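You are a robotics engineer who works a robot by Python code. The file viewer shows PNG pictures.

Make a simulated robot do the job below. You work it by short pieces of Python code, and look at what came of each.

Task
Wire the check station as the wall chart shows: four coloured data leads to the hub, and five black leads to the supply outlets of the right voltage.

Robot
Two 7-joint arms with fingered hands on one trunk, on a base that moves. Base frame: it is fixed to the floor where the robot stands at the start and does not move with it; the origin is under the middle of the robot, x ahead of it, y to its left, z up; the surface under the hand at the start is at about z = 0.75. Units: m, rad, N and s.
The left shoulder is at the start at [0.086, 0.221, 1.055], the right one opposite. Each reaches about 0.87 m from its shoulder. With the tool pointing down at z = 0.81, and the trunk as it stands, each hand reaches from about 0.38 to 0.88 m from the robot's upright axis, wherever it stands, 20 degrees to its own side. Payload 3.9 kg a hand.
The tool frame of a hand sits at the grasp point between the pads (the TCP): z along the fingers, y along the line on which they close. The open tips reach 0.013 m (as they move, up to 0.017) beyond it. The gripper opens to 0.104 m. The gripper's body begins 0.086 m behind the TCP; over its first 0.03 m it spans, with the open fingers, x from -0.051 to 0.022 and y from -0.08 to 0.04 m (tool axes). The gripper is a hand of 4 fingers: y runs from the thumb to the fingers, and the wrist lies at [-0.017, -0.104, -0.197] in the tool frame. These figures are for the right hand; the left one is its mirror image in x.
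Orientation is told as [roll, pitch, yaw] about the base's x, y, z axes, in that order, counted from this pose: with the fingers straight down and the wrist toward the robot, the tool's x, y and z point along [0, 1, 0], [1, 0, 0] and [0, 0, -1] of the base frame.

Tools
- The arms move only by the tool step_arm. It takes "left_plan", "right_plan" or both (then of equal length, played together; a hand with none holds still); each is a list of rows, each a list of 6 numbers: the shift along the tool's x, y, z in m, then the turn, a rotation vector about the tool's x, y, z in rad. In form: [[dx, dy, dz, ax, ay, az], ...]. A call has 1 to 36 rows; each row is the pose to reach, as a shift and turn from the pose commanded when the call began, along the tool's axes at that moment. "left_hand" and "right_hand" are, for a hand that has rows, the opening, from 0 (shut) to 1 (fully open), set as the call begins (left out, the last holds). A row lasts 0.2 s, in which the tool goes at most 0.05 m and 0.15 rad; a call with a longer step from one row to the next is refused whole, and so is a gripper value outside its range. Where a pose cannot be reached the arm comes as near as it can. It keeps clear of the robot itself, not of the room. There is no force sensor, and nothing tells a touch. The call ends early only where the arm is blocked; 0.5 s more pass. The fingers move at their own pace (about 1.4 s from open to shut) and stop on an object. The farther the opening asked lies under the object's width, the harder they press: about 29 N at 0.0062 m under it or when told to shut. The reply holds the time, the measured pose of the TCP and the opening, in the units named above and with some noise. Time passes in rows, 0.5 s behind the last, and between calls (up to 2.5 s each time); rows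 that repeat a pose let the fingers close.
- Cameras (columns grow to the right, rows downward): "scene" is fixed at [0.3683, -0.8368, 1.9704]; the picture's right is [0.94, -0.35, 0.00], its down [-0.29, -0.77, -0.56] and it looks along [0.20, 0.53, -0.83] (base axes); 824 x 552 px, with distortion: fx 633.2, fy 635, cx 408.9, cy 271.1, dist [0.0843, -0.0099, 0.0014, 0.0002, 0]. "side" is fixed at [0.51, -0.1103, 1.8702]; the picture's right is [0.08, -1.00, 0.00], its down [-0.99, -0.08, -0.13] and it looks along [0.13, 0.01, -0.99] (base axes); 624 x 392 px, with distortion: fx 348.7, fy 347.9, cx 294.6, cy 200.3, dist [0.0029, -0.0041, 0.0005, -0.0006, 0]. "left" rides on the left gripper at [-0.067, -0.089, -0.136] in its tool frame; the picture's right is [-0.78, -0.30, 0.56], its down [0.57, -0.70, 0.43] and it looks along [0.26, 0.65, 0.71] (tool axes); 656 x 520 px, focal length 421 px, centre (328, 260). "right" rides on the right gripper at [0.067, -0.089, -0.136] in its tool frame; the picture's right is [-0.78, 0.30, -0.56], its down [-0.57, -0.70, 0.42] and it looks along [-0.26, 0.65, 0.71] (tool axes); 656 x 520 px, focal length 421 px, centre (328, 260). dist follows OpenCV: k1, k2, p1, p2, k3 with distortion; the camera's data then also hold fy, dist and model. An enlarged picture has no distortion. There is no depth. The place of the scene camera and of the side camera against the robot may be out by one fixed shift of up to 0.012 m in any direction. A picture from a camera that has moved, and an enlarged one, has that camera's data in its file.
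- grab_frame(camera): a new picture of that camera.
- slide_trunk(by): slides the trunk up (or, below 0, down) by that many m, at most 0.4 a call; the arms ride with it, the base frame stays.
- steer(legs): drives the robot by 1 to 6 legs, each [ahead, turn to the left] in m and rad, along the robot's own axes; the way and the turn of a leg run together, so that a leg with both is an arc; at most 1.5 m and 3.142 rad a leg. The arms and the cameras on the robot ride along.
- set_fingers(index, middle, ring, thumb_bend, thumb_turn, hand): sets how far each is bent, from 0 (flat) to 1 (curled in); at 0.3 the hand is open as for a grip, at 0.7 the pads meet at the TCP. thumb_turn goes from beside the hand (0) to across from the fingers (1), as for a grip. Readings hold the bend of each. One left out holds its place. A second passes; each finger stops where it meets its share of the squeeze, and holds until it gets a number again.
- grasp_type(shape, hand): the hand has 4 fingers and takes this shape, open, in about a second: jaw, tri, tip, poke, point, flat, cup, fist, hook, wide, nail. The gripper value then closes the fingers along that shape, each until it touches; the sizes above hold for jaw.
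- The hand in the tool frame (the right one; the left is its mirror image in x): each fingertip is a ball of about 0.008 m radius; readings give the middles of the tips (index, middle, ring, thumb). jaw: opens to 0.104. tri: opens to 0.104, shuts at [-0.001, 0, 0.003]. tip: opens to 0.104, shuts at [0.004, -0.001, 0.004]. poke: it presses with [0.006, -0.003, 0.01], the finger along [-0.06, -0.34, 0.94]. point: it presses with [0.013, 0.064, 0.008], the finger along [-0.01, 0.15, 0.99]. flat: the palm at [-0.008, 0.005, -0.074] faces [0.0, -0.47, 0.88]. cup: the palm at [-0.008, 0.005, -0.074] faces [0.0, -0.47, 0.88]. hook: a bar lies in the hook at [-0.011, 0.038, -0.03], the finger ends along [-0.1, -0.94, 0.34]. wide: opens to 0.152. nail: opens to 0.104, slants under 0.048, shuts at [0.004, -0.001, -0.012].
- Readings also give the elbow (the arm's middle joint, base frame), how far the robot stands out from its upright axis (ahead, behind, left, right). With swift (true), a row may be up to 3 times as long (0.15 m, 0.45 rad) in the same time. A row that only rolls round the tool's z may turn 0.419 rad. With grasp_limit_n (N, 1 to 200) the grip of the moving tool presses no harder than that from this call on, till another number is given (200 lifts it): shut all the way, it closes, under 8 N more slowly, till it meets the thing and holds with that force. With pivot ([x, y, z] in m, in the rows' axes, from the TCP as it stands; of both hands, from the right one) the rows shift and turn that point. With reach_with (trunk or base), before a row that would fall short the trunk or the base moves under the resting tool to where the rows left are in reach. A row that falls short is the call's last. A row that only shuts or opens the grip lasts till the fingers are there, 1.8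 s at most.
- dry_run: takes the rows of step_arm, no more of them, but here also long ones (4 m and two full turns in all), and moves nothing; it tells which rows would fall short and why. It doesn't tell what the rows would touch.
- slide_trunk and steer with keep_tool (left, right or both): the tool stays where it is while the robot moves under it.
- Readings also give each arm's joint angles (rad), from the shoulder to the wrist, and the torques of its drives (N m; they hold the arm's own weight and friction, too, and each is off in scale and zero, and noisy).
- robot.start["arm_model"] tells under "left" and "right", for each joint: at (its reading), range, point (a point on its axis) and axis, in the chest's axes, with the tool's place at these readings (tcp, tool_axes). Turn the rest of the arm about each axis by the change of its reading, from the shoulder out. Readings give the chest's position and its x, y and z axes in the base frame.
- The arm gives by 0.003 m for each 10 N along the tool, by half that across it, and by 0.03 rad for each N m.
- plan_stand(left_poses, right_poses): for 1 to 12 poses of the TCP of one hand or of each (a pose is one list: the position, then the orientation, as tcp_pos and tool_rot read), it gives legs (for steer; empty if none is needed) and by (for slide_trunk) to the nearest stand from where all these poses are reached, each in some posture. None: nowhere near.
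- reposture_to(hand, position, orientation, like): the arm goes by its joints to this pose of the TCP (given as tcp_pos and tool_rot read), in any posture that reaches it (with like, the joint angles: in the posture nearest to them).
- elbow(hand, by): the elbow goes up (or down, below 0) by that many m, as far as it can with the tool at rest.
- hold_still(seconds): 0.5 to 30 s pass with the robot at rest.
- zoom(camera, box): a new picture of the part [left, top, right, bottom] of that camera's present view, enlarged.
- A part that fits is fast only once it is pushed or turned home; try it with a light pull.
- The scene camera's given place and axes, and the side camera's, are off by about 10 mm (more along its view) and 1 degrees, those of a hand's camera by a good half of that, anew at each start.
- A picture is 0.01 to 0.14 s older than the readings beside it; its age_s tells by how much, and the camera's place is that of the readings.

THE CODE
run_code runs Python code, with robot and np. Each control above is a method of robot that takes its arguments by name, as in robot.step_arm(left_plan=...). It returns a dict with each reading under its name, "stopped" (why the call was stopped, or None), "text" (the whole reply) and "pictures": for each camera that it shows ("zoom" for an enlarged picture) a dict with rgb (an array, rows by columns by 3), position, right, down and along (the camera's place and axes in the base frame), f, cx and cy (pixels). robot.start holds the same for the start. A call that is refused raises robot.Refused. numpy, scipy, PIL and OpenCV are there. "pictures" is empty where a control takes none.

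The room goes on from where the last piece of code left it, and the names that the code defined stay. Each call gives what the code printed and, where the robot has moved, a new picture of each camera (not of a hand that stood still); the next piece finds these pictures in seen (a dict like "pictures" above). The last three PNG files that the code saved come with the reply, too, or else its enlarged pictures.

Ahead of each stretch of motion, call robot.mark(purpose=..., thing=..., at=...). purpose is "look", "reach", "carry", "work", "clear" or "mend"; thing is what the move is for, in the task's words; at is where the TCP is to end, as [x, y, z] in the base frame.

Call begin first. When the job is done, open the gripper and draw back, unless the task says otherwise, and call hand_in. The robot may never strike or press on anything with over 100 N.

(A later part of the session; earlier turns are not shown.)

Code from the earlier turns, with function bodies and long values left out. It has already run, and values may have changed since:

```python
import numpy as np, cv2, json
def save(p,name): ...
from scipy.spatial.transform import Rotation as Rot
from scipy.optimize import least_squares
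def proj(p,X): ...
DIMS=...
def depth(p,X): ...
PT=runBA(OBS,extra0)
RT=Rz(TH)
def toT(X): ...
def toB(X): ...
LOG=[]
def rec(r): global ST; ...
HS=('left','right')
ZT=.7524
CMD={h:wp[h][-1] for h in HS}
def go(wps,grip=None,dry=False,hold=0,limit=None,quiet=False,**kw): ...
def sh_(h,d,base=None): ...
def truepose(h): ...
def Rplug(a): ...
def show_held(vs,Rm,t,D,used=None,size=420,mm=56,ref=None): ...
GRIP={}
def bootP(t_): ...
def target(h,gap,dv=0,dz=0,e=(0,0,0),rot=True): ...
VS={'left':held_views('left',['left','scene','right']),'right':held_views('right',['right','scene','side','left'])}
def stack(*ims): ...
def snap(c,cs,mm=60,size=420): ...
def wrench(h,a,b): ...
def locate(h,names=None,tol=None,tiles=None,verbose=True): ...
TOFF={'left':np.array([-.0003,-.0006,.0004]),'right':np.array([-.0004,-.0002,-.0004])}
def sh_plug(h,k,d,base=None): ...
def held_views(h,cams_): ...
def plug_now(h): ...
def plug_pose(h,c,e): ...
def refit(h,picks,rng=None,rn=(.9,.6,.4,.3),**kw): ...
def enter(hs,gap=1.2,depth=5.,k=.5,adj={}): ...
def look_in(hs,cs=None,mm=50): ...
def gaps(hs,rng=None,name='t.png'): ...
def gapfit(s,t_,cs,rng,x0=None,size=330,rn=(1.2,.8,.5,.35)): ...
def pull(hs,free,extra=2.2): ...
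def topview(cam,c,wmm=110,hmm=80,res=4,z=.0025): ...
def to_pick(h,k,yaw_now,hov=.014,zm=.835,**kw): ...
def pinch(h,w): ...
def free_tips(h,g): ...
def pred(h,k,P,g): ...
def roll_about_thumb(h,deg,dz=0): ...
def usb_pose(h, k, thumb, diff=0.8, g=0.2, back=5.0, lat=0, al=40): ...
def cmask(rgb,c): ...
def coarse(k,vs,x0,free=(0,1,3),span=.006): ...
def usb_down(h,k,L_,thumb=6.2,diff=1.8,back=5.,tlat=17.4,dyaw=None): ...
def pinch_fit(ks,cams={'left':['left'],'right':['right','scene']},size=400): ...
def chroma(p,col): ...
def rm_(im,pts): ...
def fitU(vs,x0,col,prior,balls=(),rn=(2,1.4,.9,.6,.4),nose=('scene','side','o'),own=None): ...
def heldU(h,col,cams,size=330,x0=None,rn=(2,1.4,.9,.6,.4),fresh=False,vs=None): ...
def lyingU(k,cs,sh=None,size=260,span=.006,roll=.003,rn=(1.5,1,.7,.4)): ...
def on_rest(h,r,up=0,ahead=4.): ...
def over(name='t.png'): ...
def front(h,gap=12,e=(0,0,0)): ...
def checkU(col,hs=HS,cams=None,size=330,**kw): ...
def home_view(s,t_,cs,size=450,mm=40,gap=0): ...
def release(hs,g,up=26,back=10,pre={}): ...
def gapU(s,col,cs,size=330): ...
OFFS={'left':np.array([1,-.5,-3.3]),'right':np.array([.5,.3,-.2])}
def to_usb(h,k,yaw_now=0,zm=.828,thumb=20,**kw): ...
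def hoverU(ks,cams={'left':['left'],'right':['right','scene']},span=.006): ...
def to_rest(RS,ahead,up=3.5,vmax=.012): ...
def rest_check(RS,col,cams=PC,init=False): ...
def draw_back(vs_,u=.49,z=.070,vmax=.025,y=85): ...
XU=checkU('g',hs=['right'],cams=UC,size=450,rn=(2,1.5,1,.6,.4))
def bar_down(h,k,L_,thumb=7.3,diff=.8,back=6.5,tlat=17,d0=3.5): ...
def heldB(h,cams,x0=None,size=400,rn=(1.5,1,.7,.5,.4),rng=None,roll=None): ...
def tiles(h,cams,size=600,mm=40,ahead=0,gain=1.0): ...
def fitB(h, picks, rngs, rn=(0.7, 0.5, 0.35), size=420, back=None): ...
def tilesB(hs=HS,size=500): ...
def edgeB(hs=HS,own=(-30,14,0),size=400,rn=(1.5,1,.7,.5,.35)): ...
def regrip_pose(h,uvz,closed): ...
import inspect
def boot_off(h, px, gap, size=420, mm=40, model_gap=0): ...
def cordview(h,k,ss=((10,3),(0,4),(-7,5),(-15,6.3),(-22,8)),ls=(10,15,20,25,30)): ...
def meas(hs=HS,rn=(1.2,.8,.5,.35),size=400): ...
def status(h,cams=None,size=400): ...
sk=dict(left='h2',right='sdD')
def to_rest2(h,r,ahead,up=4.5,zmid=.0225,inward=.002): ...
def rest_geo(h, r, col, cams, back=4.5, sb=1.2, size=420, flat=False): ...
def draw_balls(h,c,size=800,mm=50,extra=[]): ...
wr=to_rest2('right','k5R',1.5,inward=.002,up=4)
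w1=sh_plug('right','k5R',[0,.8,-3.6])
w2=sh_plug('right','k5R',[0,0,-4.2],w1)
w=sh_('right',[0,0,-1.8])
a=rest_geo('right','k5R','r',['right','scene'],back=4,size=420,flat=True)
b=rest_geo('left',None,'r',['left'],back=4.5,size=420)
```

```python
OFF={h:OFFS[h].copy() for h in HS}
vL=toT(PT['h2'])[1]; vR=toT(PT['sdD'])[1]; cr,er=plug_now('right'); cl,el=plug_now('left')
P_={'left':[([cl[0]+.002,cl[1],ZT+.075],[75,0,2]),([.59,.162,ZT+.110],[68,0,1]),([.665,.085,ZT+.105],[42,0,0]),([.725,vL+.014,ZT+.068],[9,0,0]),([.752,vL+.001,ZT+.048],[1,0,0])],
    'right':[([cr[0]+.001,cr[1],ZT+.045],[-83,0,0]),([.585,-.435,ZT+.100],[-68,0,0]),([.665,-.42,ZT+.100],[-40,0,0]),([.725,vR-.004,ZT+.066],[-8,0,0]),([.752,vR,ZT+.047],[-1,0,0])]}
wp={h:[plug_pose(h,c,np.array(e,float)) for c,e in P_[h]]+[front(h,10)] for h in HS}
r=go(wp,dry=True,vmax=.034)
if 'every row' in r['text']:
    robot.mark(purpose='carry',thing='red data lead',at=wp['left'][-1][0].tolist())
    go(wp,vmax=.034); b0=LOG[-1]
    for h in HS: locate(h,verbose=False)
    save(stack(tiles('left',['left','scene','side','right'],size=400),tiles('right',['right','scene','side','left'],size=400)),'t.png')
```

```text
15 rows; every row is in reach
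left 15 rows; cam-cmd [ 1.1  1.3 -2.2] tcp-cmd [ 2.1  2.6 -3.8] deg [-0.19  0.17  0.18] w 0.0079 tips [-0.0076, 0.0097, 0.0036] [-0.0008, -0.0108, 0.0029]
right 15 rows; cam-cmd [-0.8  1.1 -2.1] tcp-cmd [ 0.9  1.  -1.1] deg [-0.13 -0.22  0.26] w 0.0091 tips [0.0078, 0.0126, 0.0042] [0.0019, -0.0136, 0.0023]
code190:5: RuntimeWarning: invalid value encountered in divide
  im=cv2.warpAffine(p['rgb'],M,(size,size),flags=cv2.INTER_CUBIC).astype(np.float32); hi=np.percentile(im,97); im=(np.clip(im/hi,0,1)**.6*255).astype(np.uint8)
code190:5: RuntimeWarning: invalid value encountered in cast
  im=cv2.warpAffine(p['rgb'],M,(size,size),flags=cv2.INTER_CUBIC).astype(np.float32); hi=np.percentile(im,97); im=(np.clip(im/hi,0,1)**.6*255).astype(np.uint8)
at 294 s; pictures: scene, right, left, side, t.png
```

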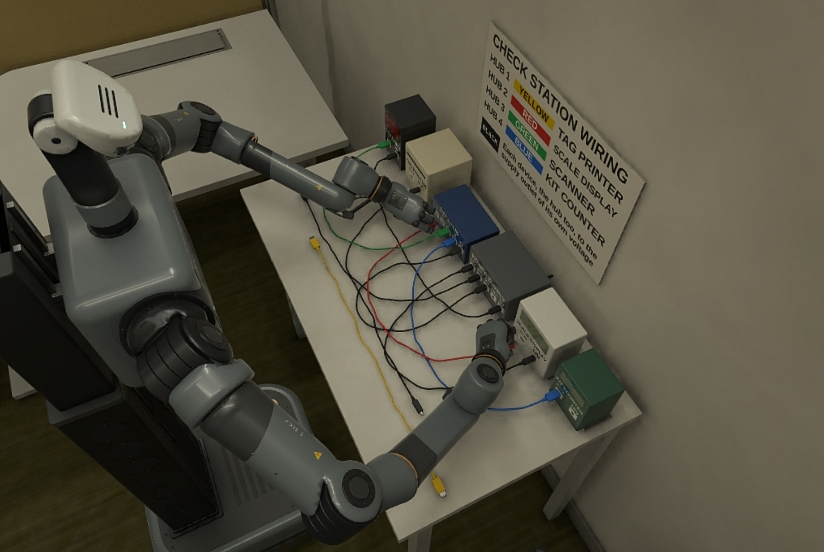

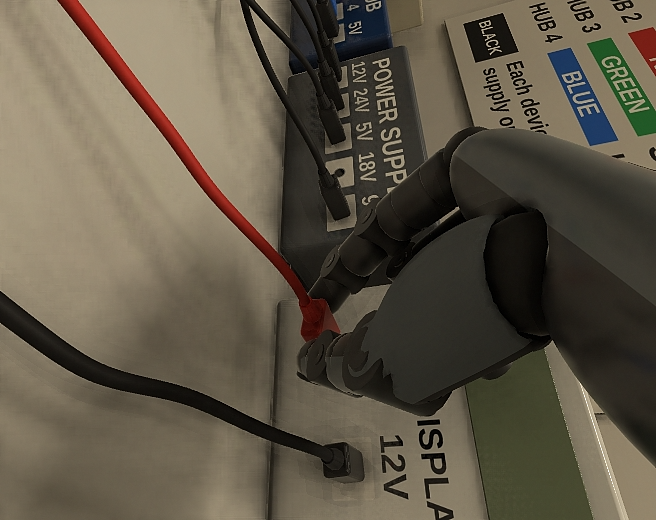

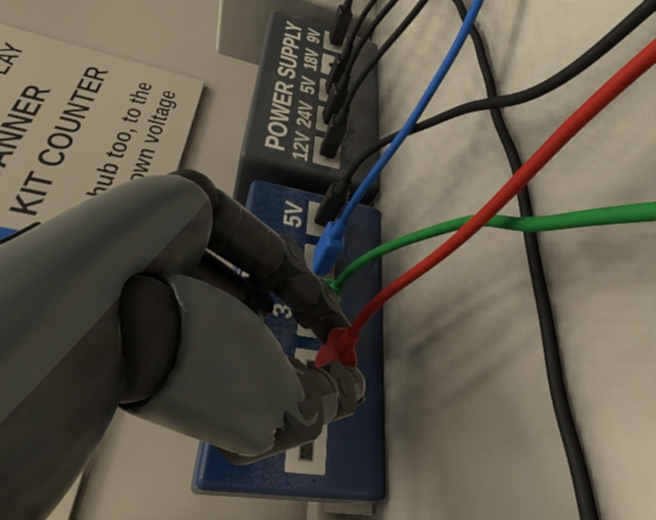

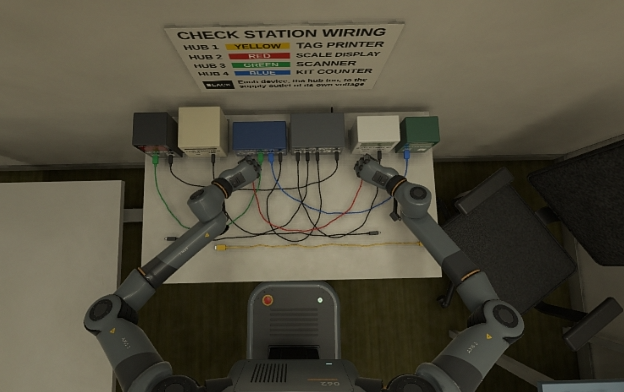

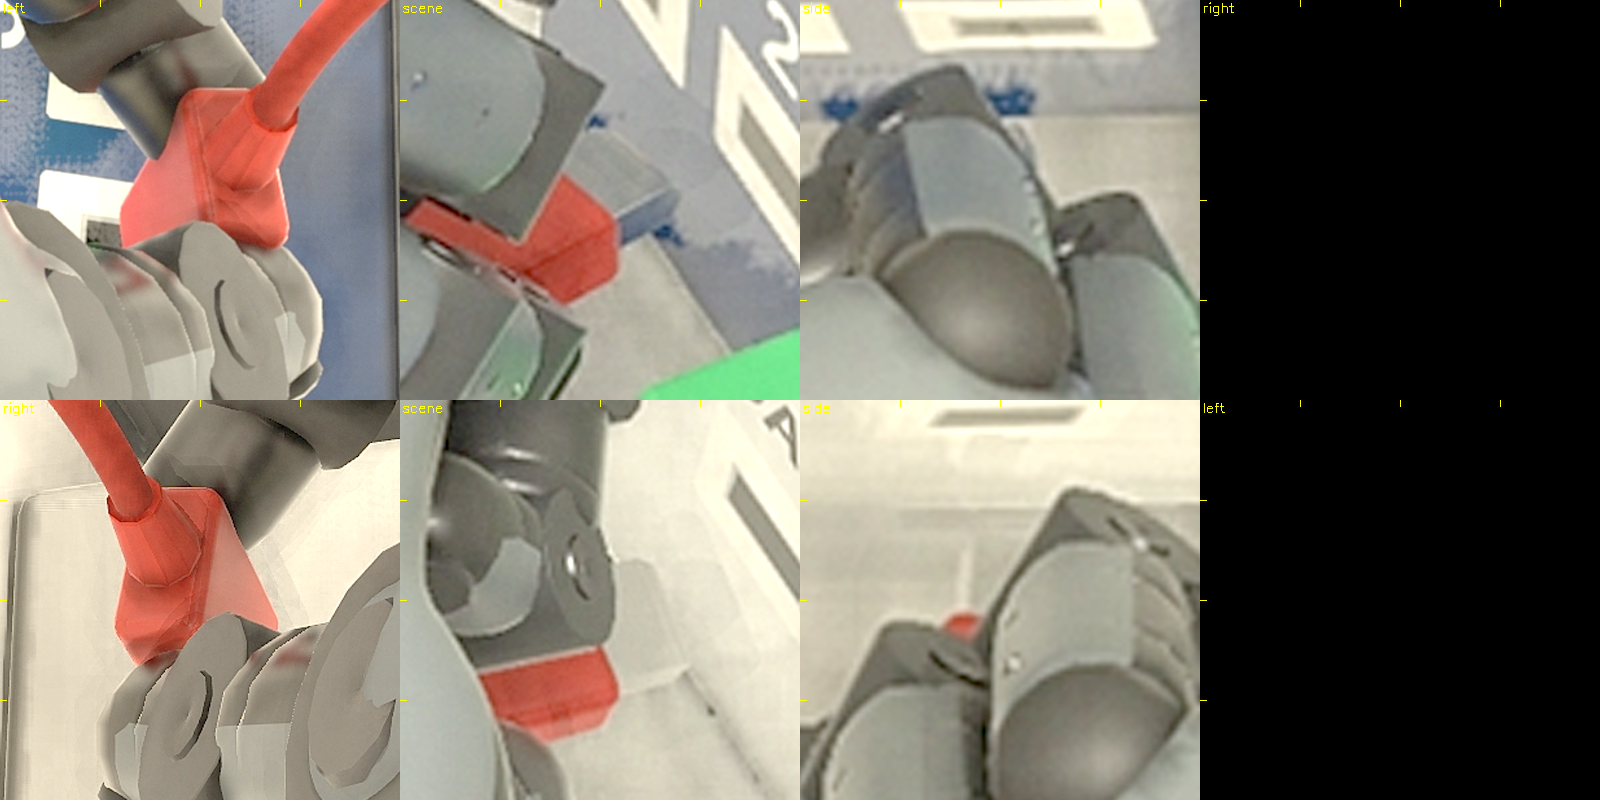

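```python
UC={'left':['left','scene'],'right':['right','scene']}
XU.update(checkU('r',cams=UC,size=500,fresh=False))
for h in HS: print(h,'true-cmd',np.round(toT(truepose(h)[0]-CMD[h][0])*1000,1))
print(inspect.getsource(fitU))
```

```text
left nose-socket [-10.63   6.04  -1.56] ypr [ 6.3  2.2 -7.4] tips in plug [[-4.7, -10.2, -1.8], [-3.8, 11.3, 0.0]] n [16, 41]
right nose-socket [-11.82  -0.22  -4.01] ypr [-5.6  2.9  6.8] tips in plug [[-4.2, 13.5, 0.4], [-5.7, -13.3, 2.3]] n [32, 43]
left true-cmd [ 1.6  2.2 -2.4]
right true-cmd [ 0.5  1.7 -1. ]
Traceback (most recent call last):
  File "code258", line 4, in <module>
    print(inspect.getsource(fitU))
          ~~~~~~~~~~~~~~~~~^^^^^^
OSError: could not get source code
at 294 s; pictures: t.png
```

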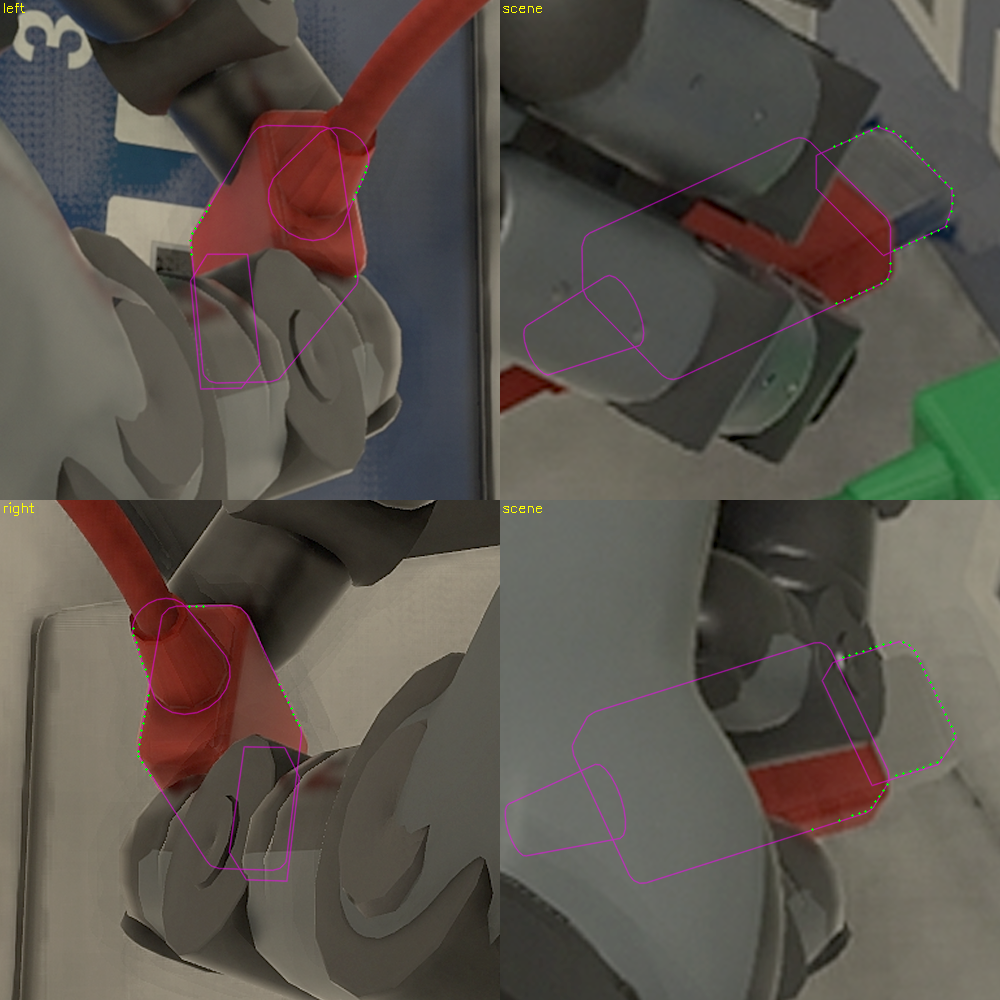

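```python
def fitP(h,col,picks,rn=(.8,.6,.4),size=500):
    # picks are places in the last checkU tiles; names as in fitB, with 's' for the shell's front corners
    D=DIMS['U']; vs=VS[h]; cs=[p['_cam'] for p in vs]; Ms=[p['_M'].copy() for p in vs]; X,T=truepose(h); tp=(np.array(ST[h+'_fingertips'])[[0,3]]+TOFF[h])@T.T+X; mid=tp.mean(0); si=1 if h=='right' else -1
    x0=np.hstack([X+T@GRIP[h][1],Rot.from_matrix(RT.T@T@GRIP[h][0]).as_euler('ZYX')])
    def P(n):
        if n=='boot': return bootP('U')
        a={'i':1,'t':-1}[n[2]]*si; b={'t':1,'b':-1}[n[1]]
        if n[0]=='s': return [D['L']/2+D['nl']-.0003,a*(D['nw']/2-.0003),b*(D['nh']/2-.0003)]
        return [{'r':-1,'f':1}[n[0]]*(D['L']/2-.0005),a*(D['W']/2-.0005),b*(D['H']/2-.0005)]
    def pr(x):
        Rm=Rplug(x[3:]); l=Rm.T@(mid-x[:3]); r=[(l[0]+.005)/.004,l[1]/.0012,l[2]/.004]
        for c,n,uv in picks:
            i=cs.index(c); p=vs[i]; M=Ms[i]; q=(np.array(uv)-M[:,2])/M[0,0]; W=x[:3]+Rm@np.array(P(n)); r+=list(np.repeat((proj(p,W)[0]-q)*depth(p,W)[0]/p['f']/.0004,3))
        return np.array(r)*.2
    x=least_squares(pr,x0,x_scale=[.001]*3+[.03]*3).x; used=None
    print('  picks only',np.round(toT(x[:3]+Rplug(x[3:])@[D['L']/2+D['nl'],0,0]-PT[sk[h]])*1000,2),np.round(np.degrees(x[3:]),1),'rms',round(np.sqrt(np.mean(pr(x)[3:]**2))/.2*.4,2))
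    if rn: x,used=fitU(vs,x,col,pr,balls=list(tp)+[t-T[:,2]*.008 for t in tp],rn=rn,own=h)
    Rm=Rplug(x[3:]); GRIP[h]=(T.T@Rm,T.T@(x[:3]-X),'U'); XU[h]=x
    print(h,'nose-socket',np.round(toT(x[:3]+Rm@[D['L']/2+D['nl'],0,0]-PT[sk[h]])*1000,2),'ypr',np.round(np.degrees(x[3:]),1),'tips in plug',np.round((tp-x[:3])@Rm*1000,1).tolist())
    return show_held(vs,Rm,x[:3],D,used,size=size,mm=50)
a=fitP('left','r',[('left','boot',(351,140)),('left','rti',(261,114)),('left','rbt',(363,269)),('left','fti',(193,240)),('scene','stt',(382,128)),('scene','sti',(452,192)),('scene','sbi',(451,222)),('scene','fti',(389,229)),('scene','fbi',(389,272))])
b=fitP('right','r',[('right','boot',(155,120)),('right','rti',(239,108)),('right','rbt',(141,255)),('right','fti',(303,241)),('scene','ftt',(387,288)),('scene','fbt',(375,320)),('scene','sti',(410,153)),('scene','stt',(454,243)),('scene','sbt',(440,277))])
save(stack(a,b),'t.png')
```

```text
picks only [-10.93   6.38  -1.89] [ 8.7  1.8 -7.4] rms 0.32
left nose-socket [-10.95   6.39  -1.58] ypr [ 8.7  1.5 -8.6] tips in plug [[-4.9, -9.4, -1.5], [-3.0, 12.0, 0.7]]
  picks only [-13.06  -1.93  -2.84] [-7.4  1.5  4.3] rms 0.41
right nose-socket [-12.51  -1.94  -3.21] ypr [-8.   1.9  6.1] tips in plug [[-4.2, 14.1, 0.2], [-4.6, -12.8, 1.8]]
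at 294 s; pictures: t.png
```

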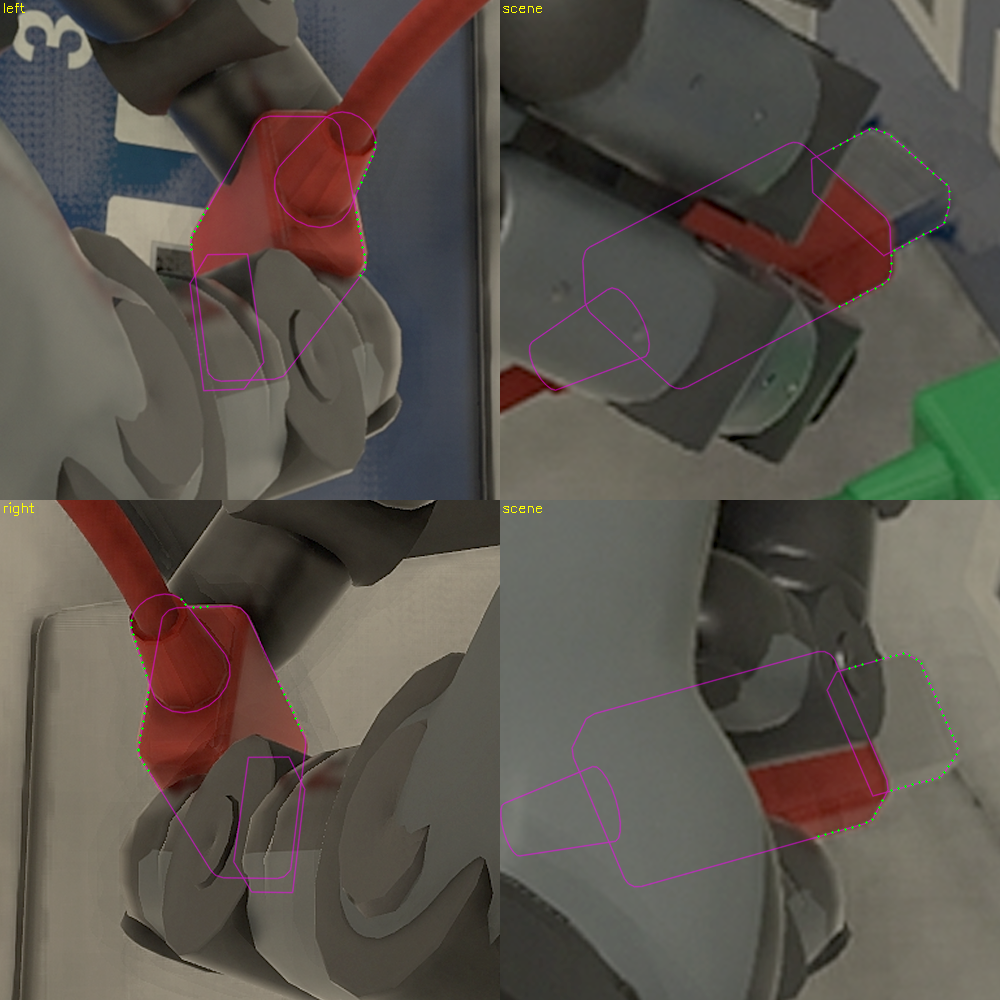

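```python
wp={}
for h in HS:
    e=plug_now(h)[1]; wp[h]=[target(h,3.0,e=e*.2)]
robot.mark(purpose='carry',thing='red data lead',at=wp['left'][-1][0].tolist())
go(wp,vmax=.005,wmax=.06,ease=False); b0=LOG[-1]
XU.update(checkU('r',cams=UC,size=500,rn=(1.2,.8,.6,.4)))
```

```text
left 4 rows; cam-cmd [ 1.6  1.5 -2.9] tcp-cmd [ 0.8  2.3 -4. ] deg [-0.36  0.12  0.39] w 0.0089 tips [-0.0081, 0.0088, 0.0023] [0.0002, -0.0111, 0.0035]
right 4 rows; cam-cmd [-1.3  0.6 -1.4] tcp-cmd [-1.2  1.1 -0.5] deg [ 0.07 -0.27 -0.  ] w 0.0096 tips [0.0078, 0.0126, 0.0042] [-0.0003, -0.0146, 0.0025]
left nose-socket [-3.55 -2.52  2.82] ypr [ 1.8 -5.7  5.1] tips in plug [[-6.4, -6.8, -0.2], [-2.1, 14.3, -1.3]] n [17, 42]
right nose-socket [-2.82  1.24  0.91] ypr [ 0.4 -0.3 -0.8] tips in plug [[-5.4, 13.3, 0.5], [-5.2, -15.1, 2.2]] n [38, 48]
at 296 s; pictures: scene, right, left, side, t.png
```

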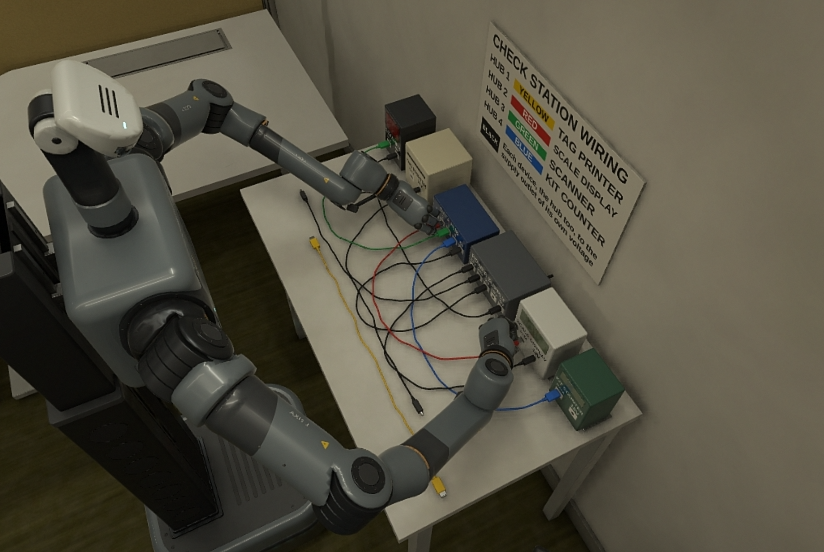

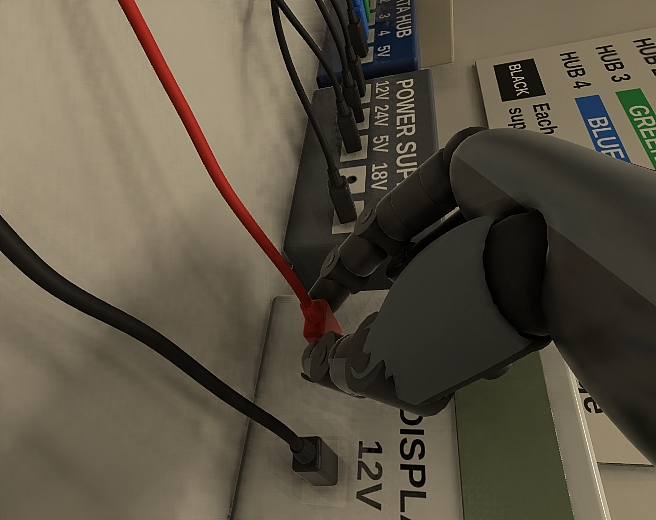

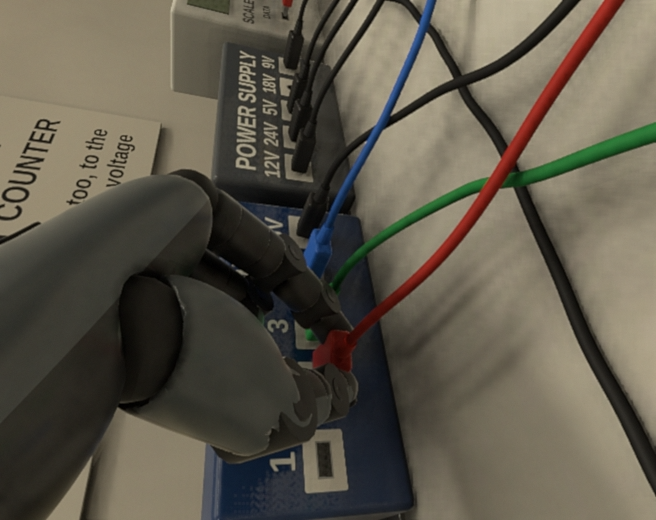

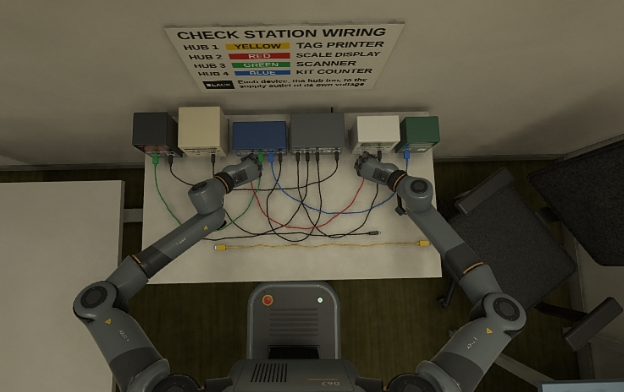

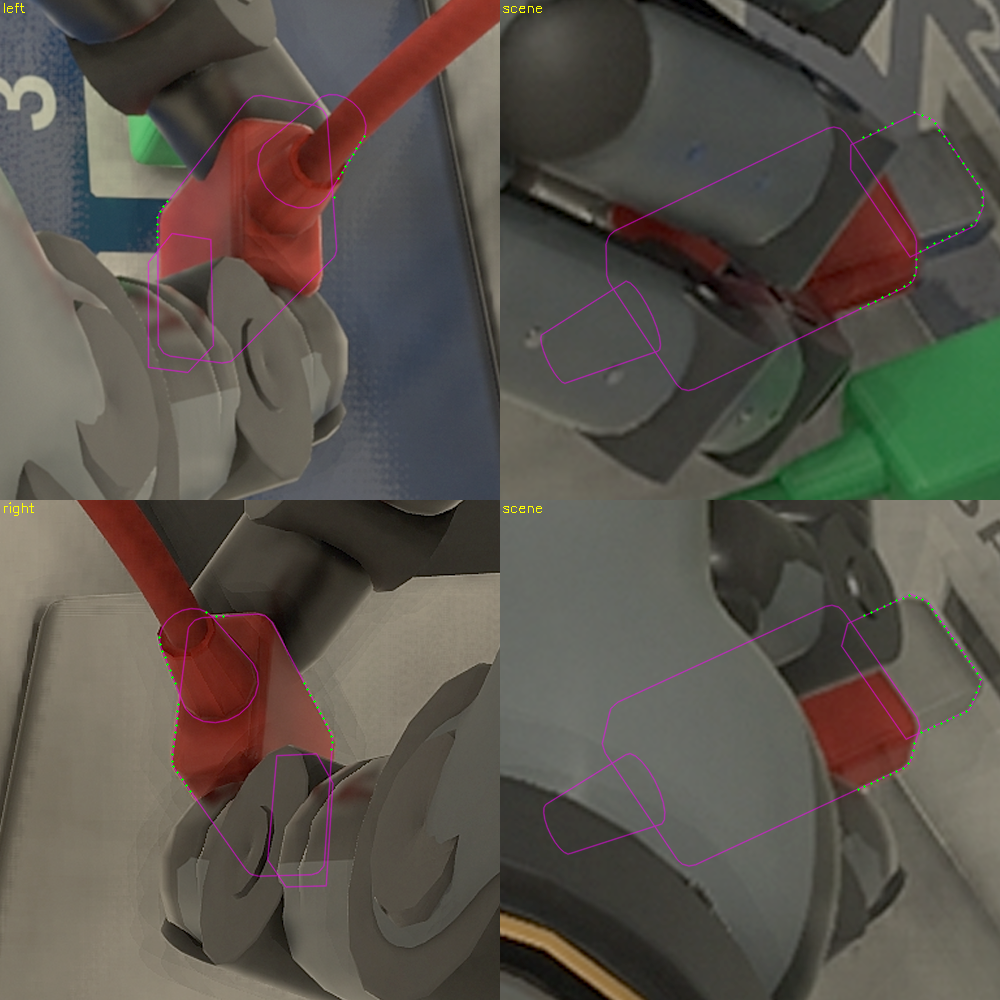

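```python
a=fitP('left','r',[('left','boot',(318,165)),('left','rti',(241,121)),('left','rbt',(318,290)),('left','fti',(161,215)),('scene','stt',(436,131)),('scene','sti',(484,212)),('scene','fti',(416,246)),('scene','fbi',(414,286))],size=600)
b=snap(PT['h2']+toB([-.008,0,0]),['scene','side'],mm=45,size=600)
save(stack(a,b),'t.png')
for h in HS: print(h,np.round(wrench(h,b0,LOG[-1])[0],1))
```

```text
picks only [-3.06 -3.65  1.22] [-4.7 -0.6  3.9] rms 0.35
left nose-socket [-2.71 -4.23  1.74] ypr [-5.5 -1.3  3.9] tips in plug [[-6.2, -8.8, -1.3], [-4.6, 12.7, -1.7]]
left [0. 0. 0.]
right [0. 0. 0.]
at 296 s; pictures: t.png
```

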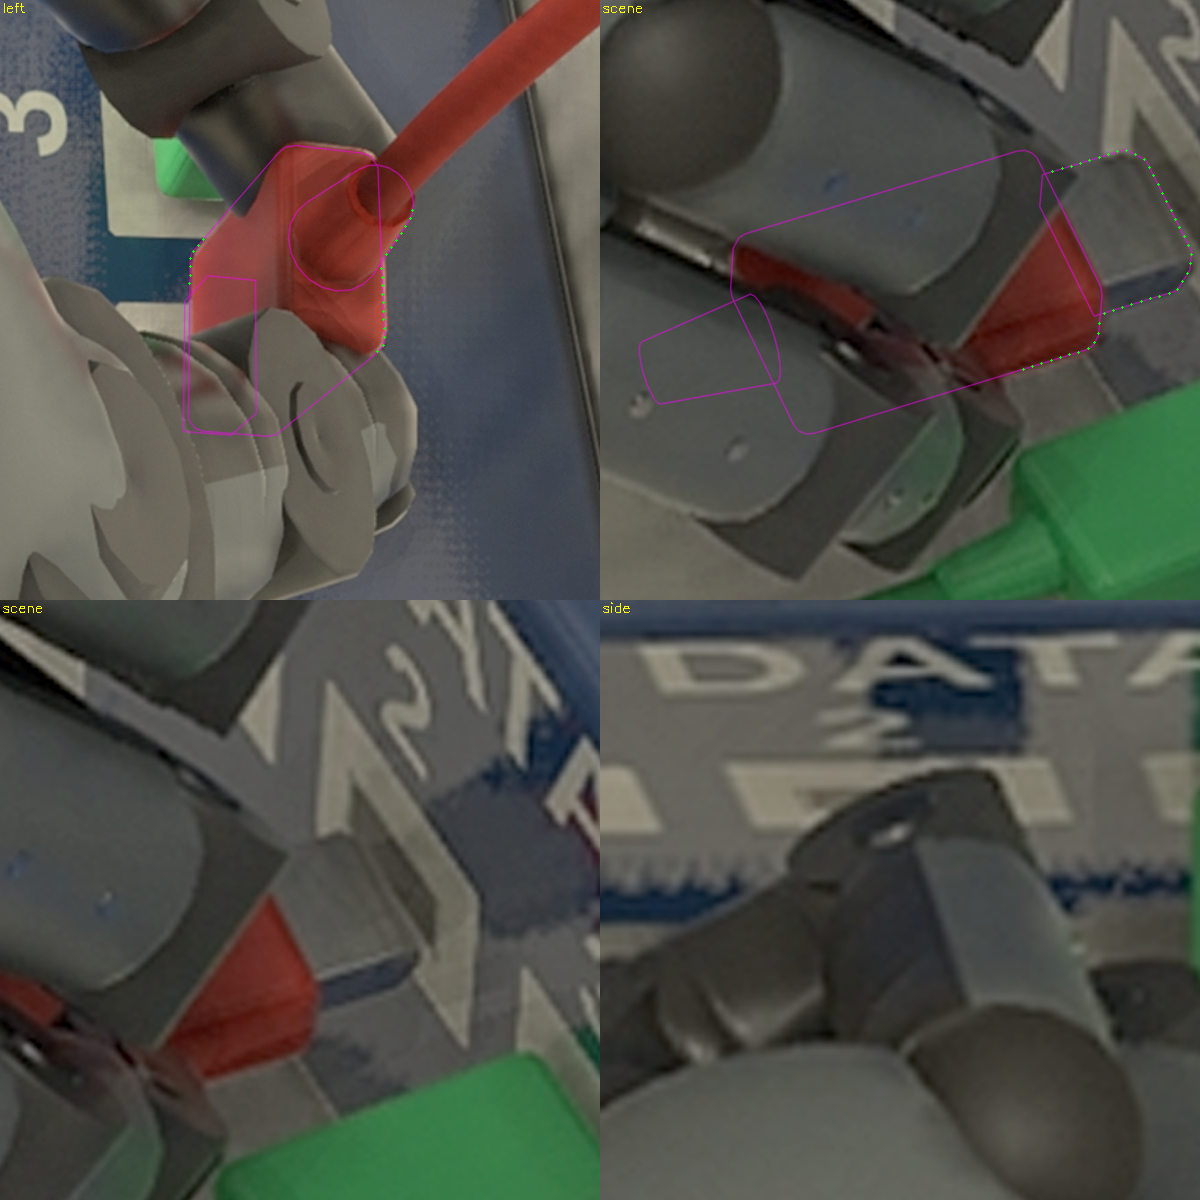

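```python
e=plug_now('left')[1]; wl=[target('left',2.5,e=e*.4,dv=-.3,dz=.2)]
e=plug_now('right')[1]; wr=[target('right',2.2,e=e*.5)]
robot.mark(purpose='carry',thing='red data lead',at=wl[-1][0].tolist())
go({'left':wl,'right':wr},vmax=.002,wmax=.025,ease=False); b0=LOG[-1]
XU.update(checkU('r',cams=UC,size=500,rn=(1.2,.8,.6,.4)))
```

```text
left 3 rows; cam-cmd [ 0.5  0.3 -1.2] tcp-cmd [ 0.4 -0.2 -4.6] deg [-0.27 -0.16  0.1 ] w 0.0096 tips [-0.0078, 0.0111, 0.0037] [0.0012, -0.0111, 0.0022]
right 3 rows; cam-cmd [-1.8 -0.4 -1.1] tcp-cmd [ 0.4  0.1 -1.1] deg [-0.28 -0.53  0.21] w 0.0099 tips [0.0078, 0.0126, 0.0042] [-0.0033, -0.0128, 0.0028]
left nose-socket [-3.03 -1.58 -0.34] ypr [-2.7 -0.5  1.4] tips in plug [[-4.6, -10.9, -1.9], [-4.9, 13.0, -0.1]] n [29, 43]
right nose-socket [-2.95  0.59  1.58] ypr [ 3.6 -1.2 -6. ] tips in plug [[-4.0, 14.2, 0.4], [-2.6, -13.5, 1.5]] n [38, 39]
at 297 s; pictures: scene, left, side, t.png
```

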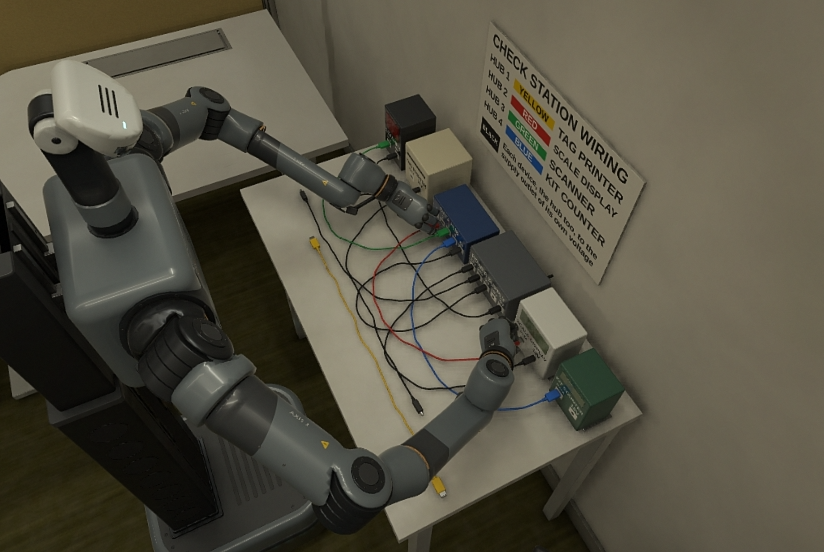

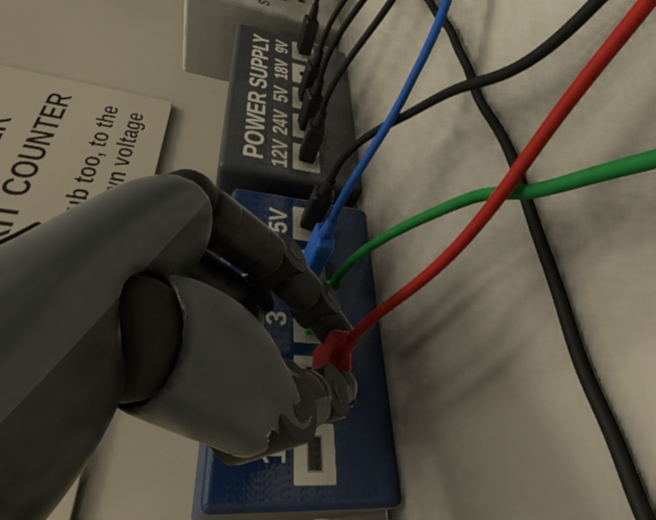

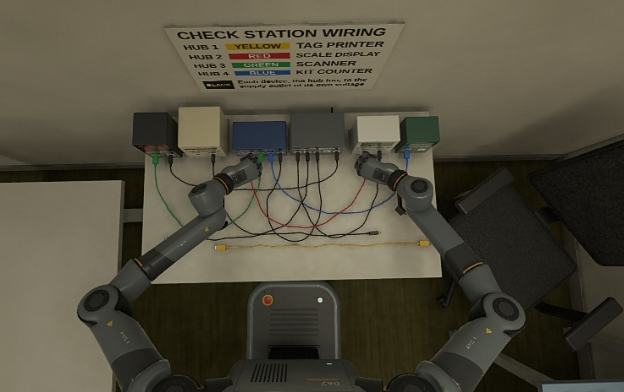

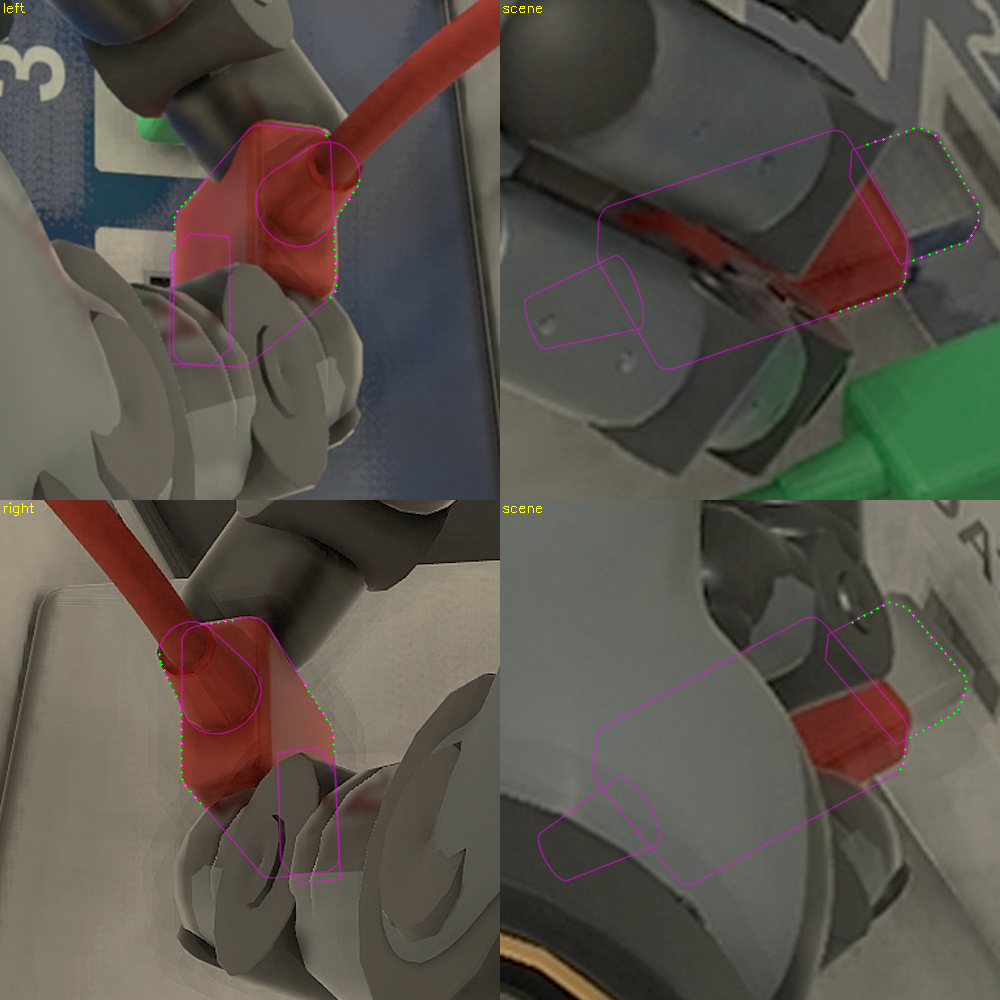

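```python
wp=enter(HS,gap=1.3,depth=4.8,adj={'left':(0,-.1),'right':(.2,.3)})
robot.mark(purpose='work',thing='red data lead',at=wp['left'][-1][0].tolist())
go(wp,vmax=.0022,ease=False)
XU.update(checkU('r',cams=UC,size=500,rn=(1.2,.8,.6,.4)))
for h in HS: print(h,'F',np.round(wrench(h,b0,LOG[-1])[0],1),'true-cmd',np.round(toT(truepose(h)[0]-CMD[h][0])*1000,1))
```

```text
left 4 rows; cam-cmd [-1.  -0.4 -2.2] tcp-cmd [-0.9 -0.6 -2.7] deg [-0.28  0.03 -0.07] w 0.0096 tips [-0.0081, 0.0097, 0.0029] [0.0012, -0.0111, 0.0022]
right 4 rows; cam-cmd [-2.8 -1.1 -1. ] tcp-cmd [-1.5  0.8 -0.5] deg [ 0.11 -0.37  0.22] w 0.0099 tips [0.0073, 0.0123, 0.0039] [-0.0024, -0.0125, 0.0031]
left nose-socket [ 1.71  0.07 -0.16] ypr [-2.6  3.6  2.1] tips in plug [[-4.7, -10.8, -1.8], [-4.5, 11.9, -0.8]] n [26, 22]
right nose-socket [ 2.08  0.92 -0.54] ypr [ 3.1  2.2 -1.6] tips in plug [[-3.3, 13.5, 0.9], [-3.0, -13.1, 1.4]] n [34, 20]
left F [ 2.7 -0.3  0.3] true-cmd [-0.8  0.1 -1.9]
right F [ 4.4  1.5 -0.2] true-cmd [-2.2  1.  -0.2]
at 298 s; pictures: scene, right, left, side, t.png
```

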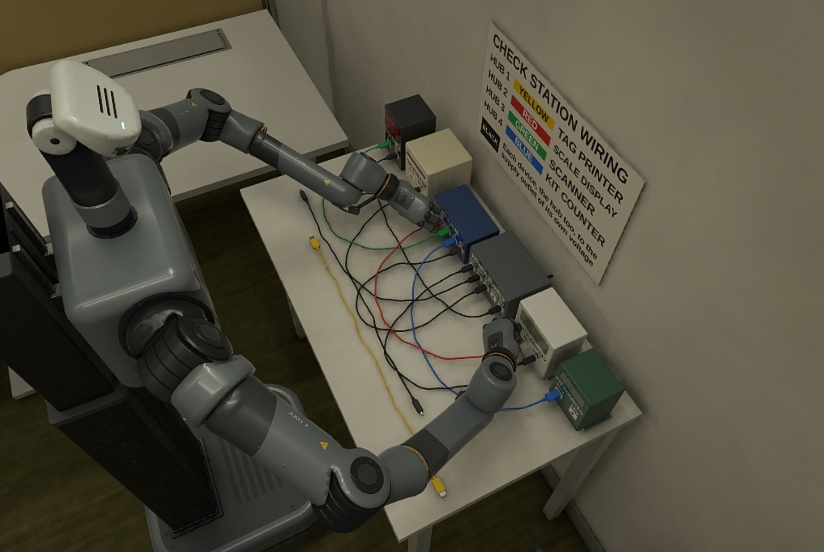

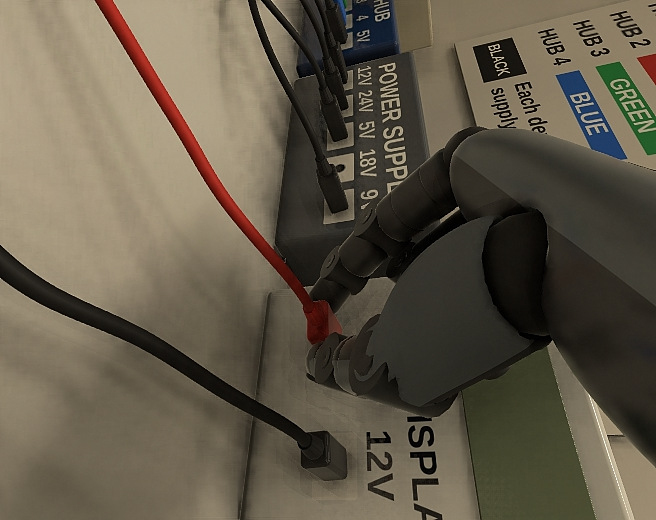

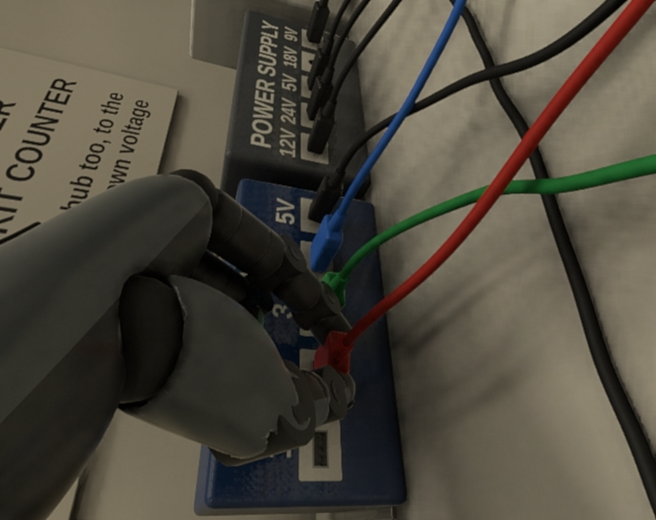

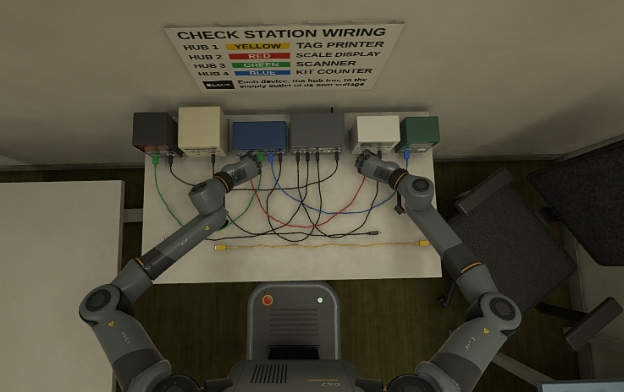

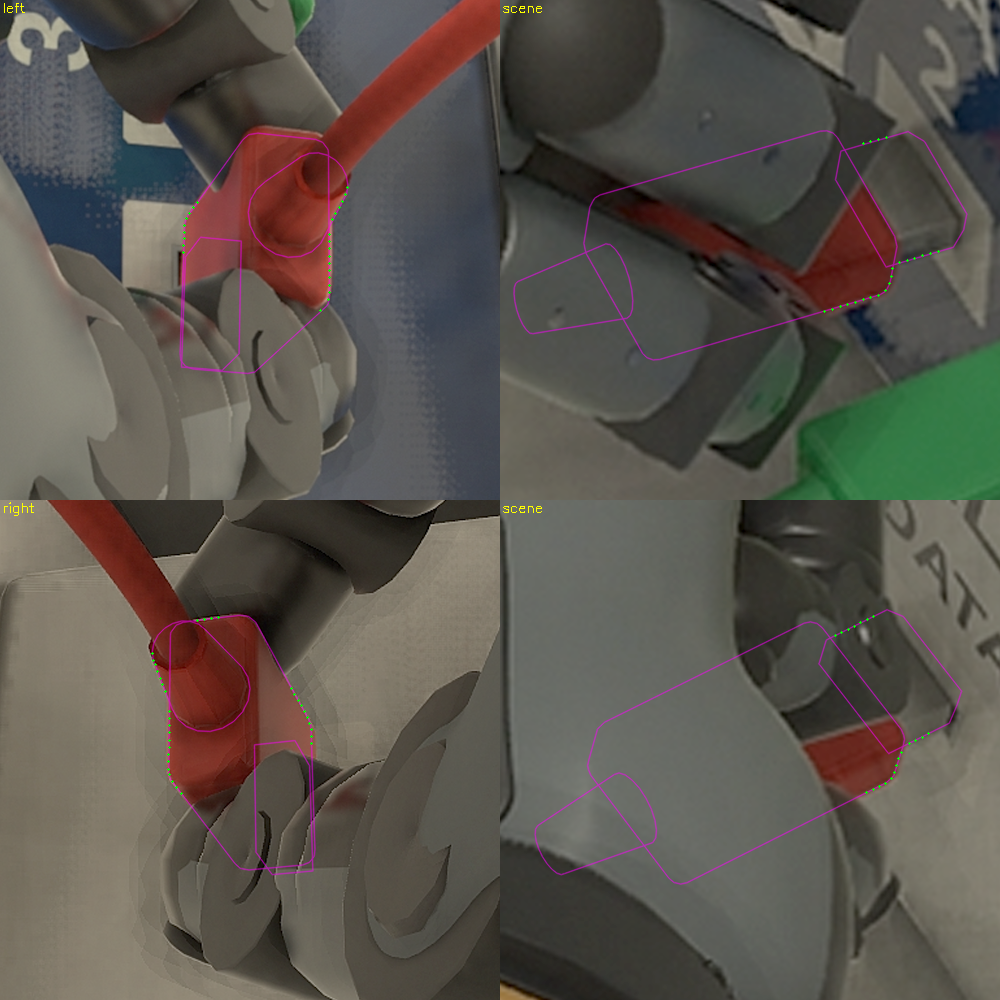

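```python
BC={'left':['left','scene'],'right':['right','scene']}
w0=sh_('left',[2,-.5,-1.5]); w=sh_('left',[11,-.6,-1.7])
robot.mark(purpose='work',thing='red data lead to hub port 2',at=w[0].tolist())
go({'left':[w0,w]},vmax=.003,ease=False)
save(status('left',size=550),'t.png')
```

```text
left 5 rows; cam-cmd [-4.4  0.5 -1.2] tcp-cmd [-4.  -0.8 -3.3] deg [-0.4   0.23 -0.09] w 0.0086 tips [-0.0069, 0.0076, 0.0021] [0.0024, -0.0124, 0.0012]
left F [10.5 -0.9  1.3] true-cmd [-4.5  0.4 -2.1]
right F [2.7 1.9 0.6] true-cmd [-2.1  1.2  0.8]
at 300 s; pictures: scene, left, side, t.png
```

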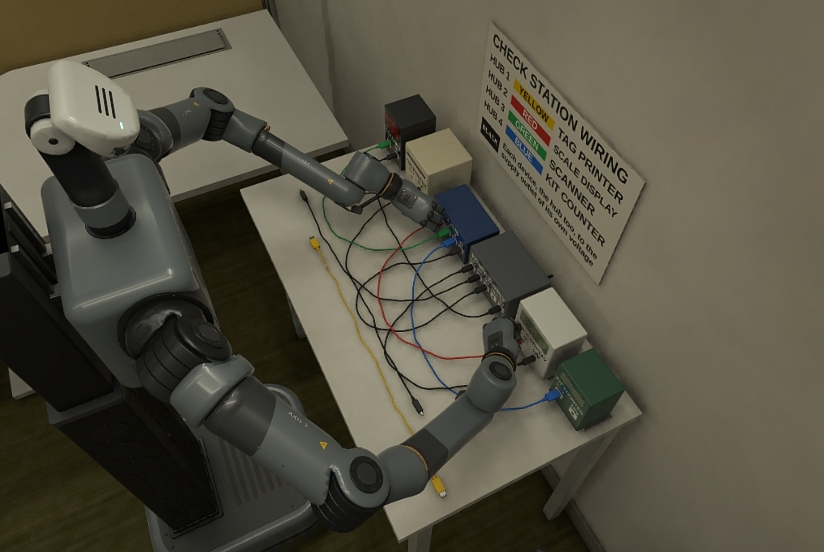

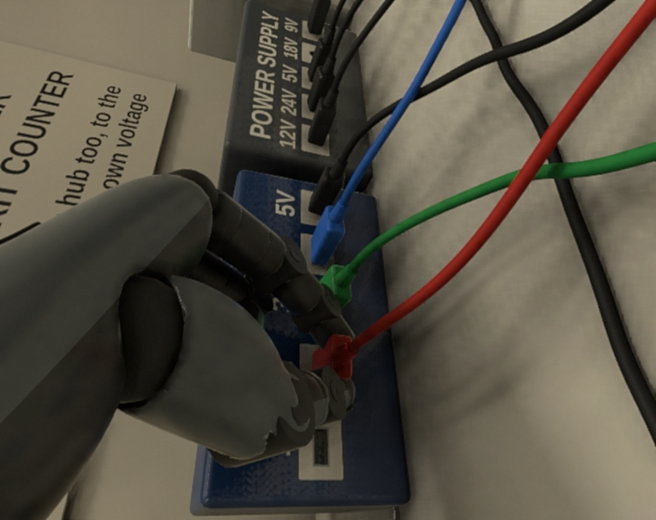

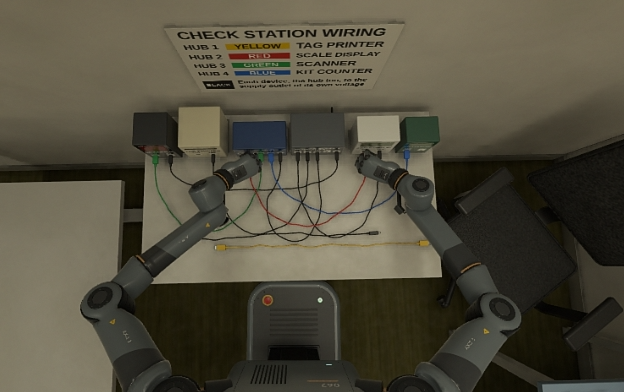

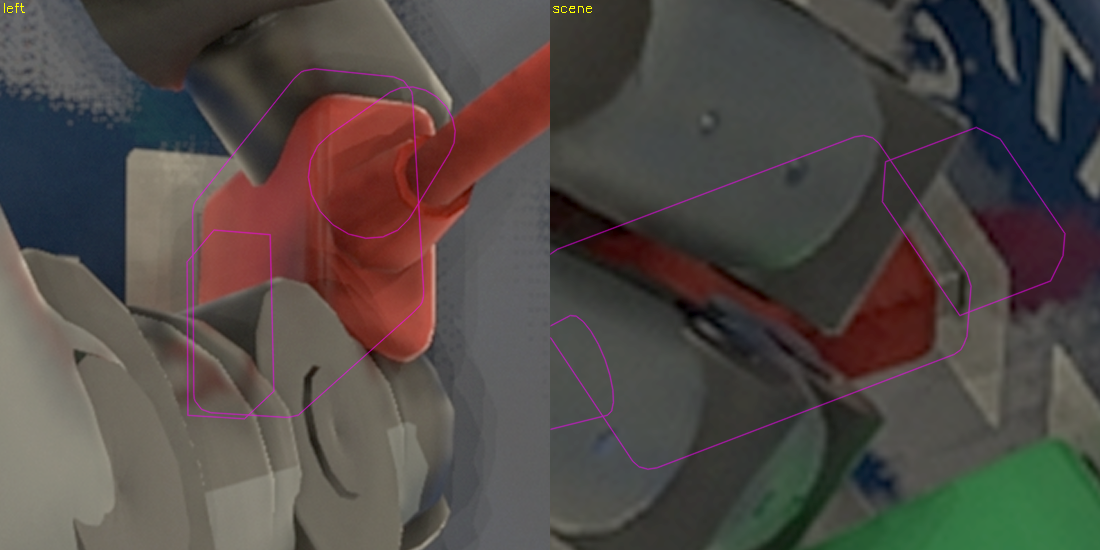

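```python
a=home_view('h3','U',['left','scene','side'],size=450,mm=60)
X,T=truepose('left'); tp=(np.array(ST['left_fingertips'])[[0,3]]+TOFF['left'])@T.T+X; print(np.round(toT(tp-PT['h2'])*1000,1))
save(a,'t.png')
```

```text
[[-19.1  -7.4  -1.6]
 [-17.7  14.6   0.6]]
at 300 s; pictures: t.png
```

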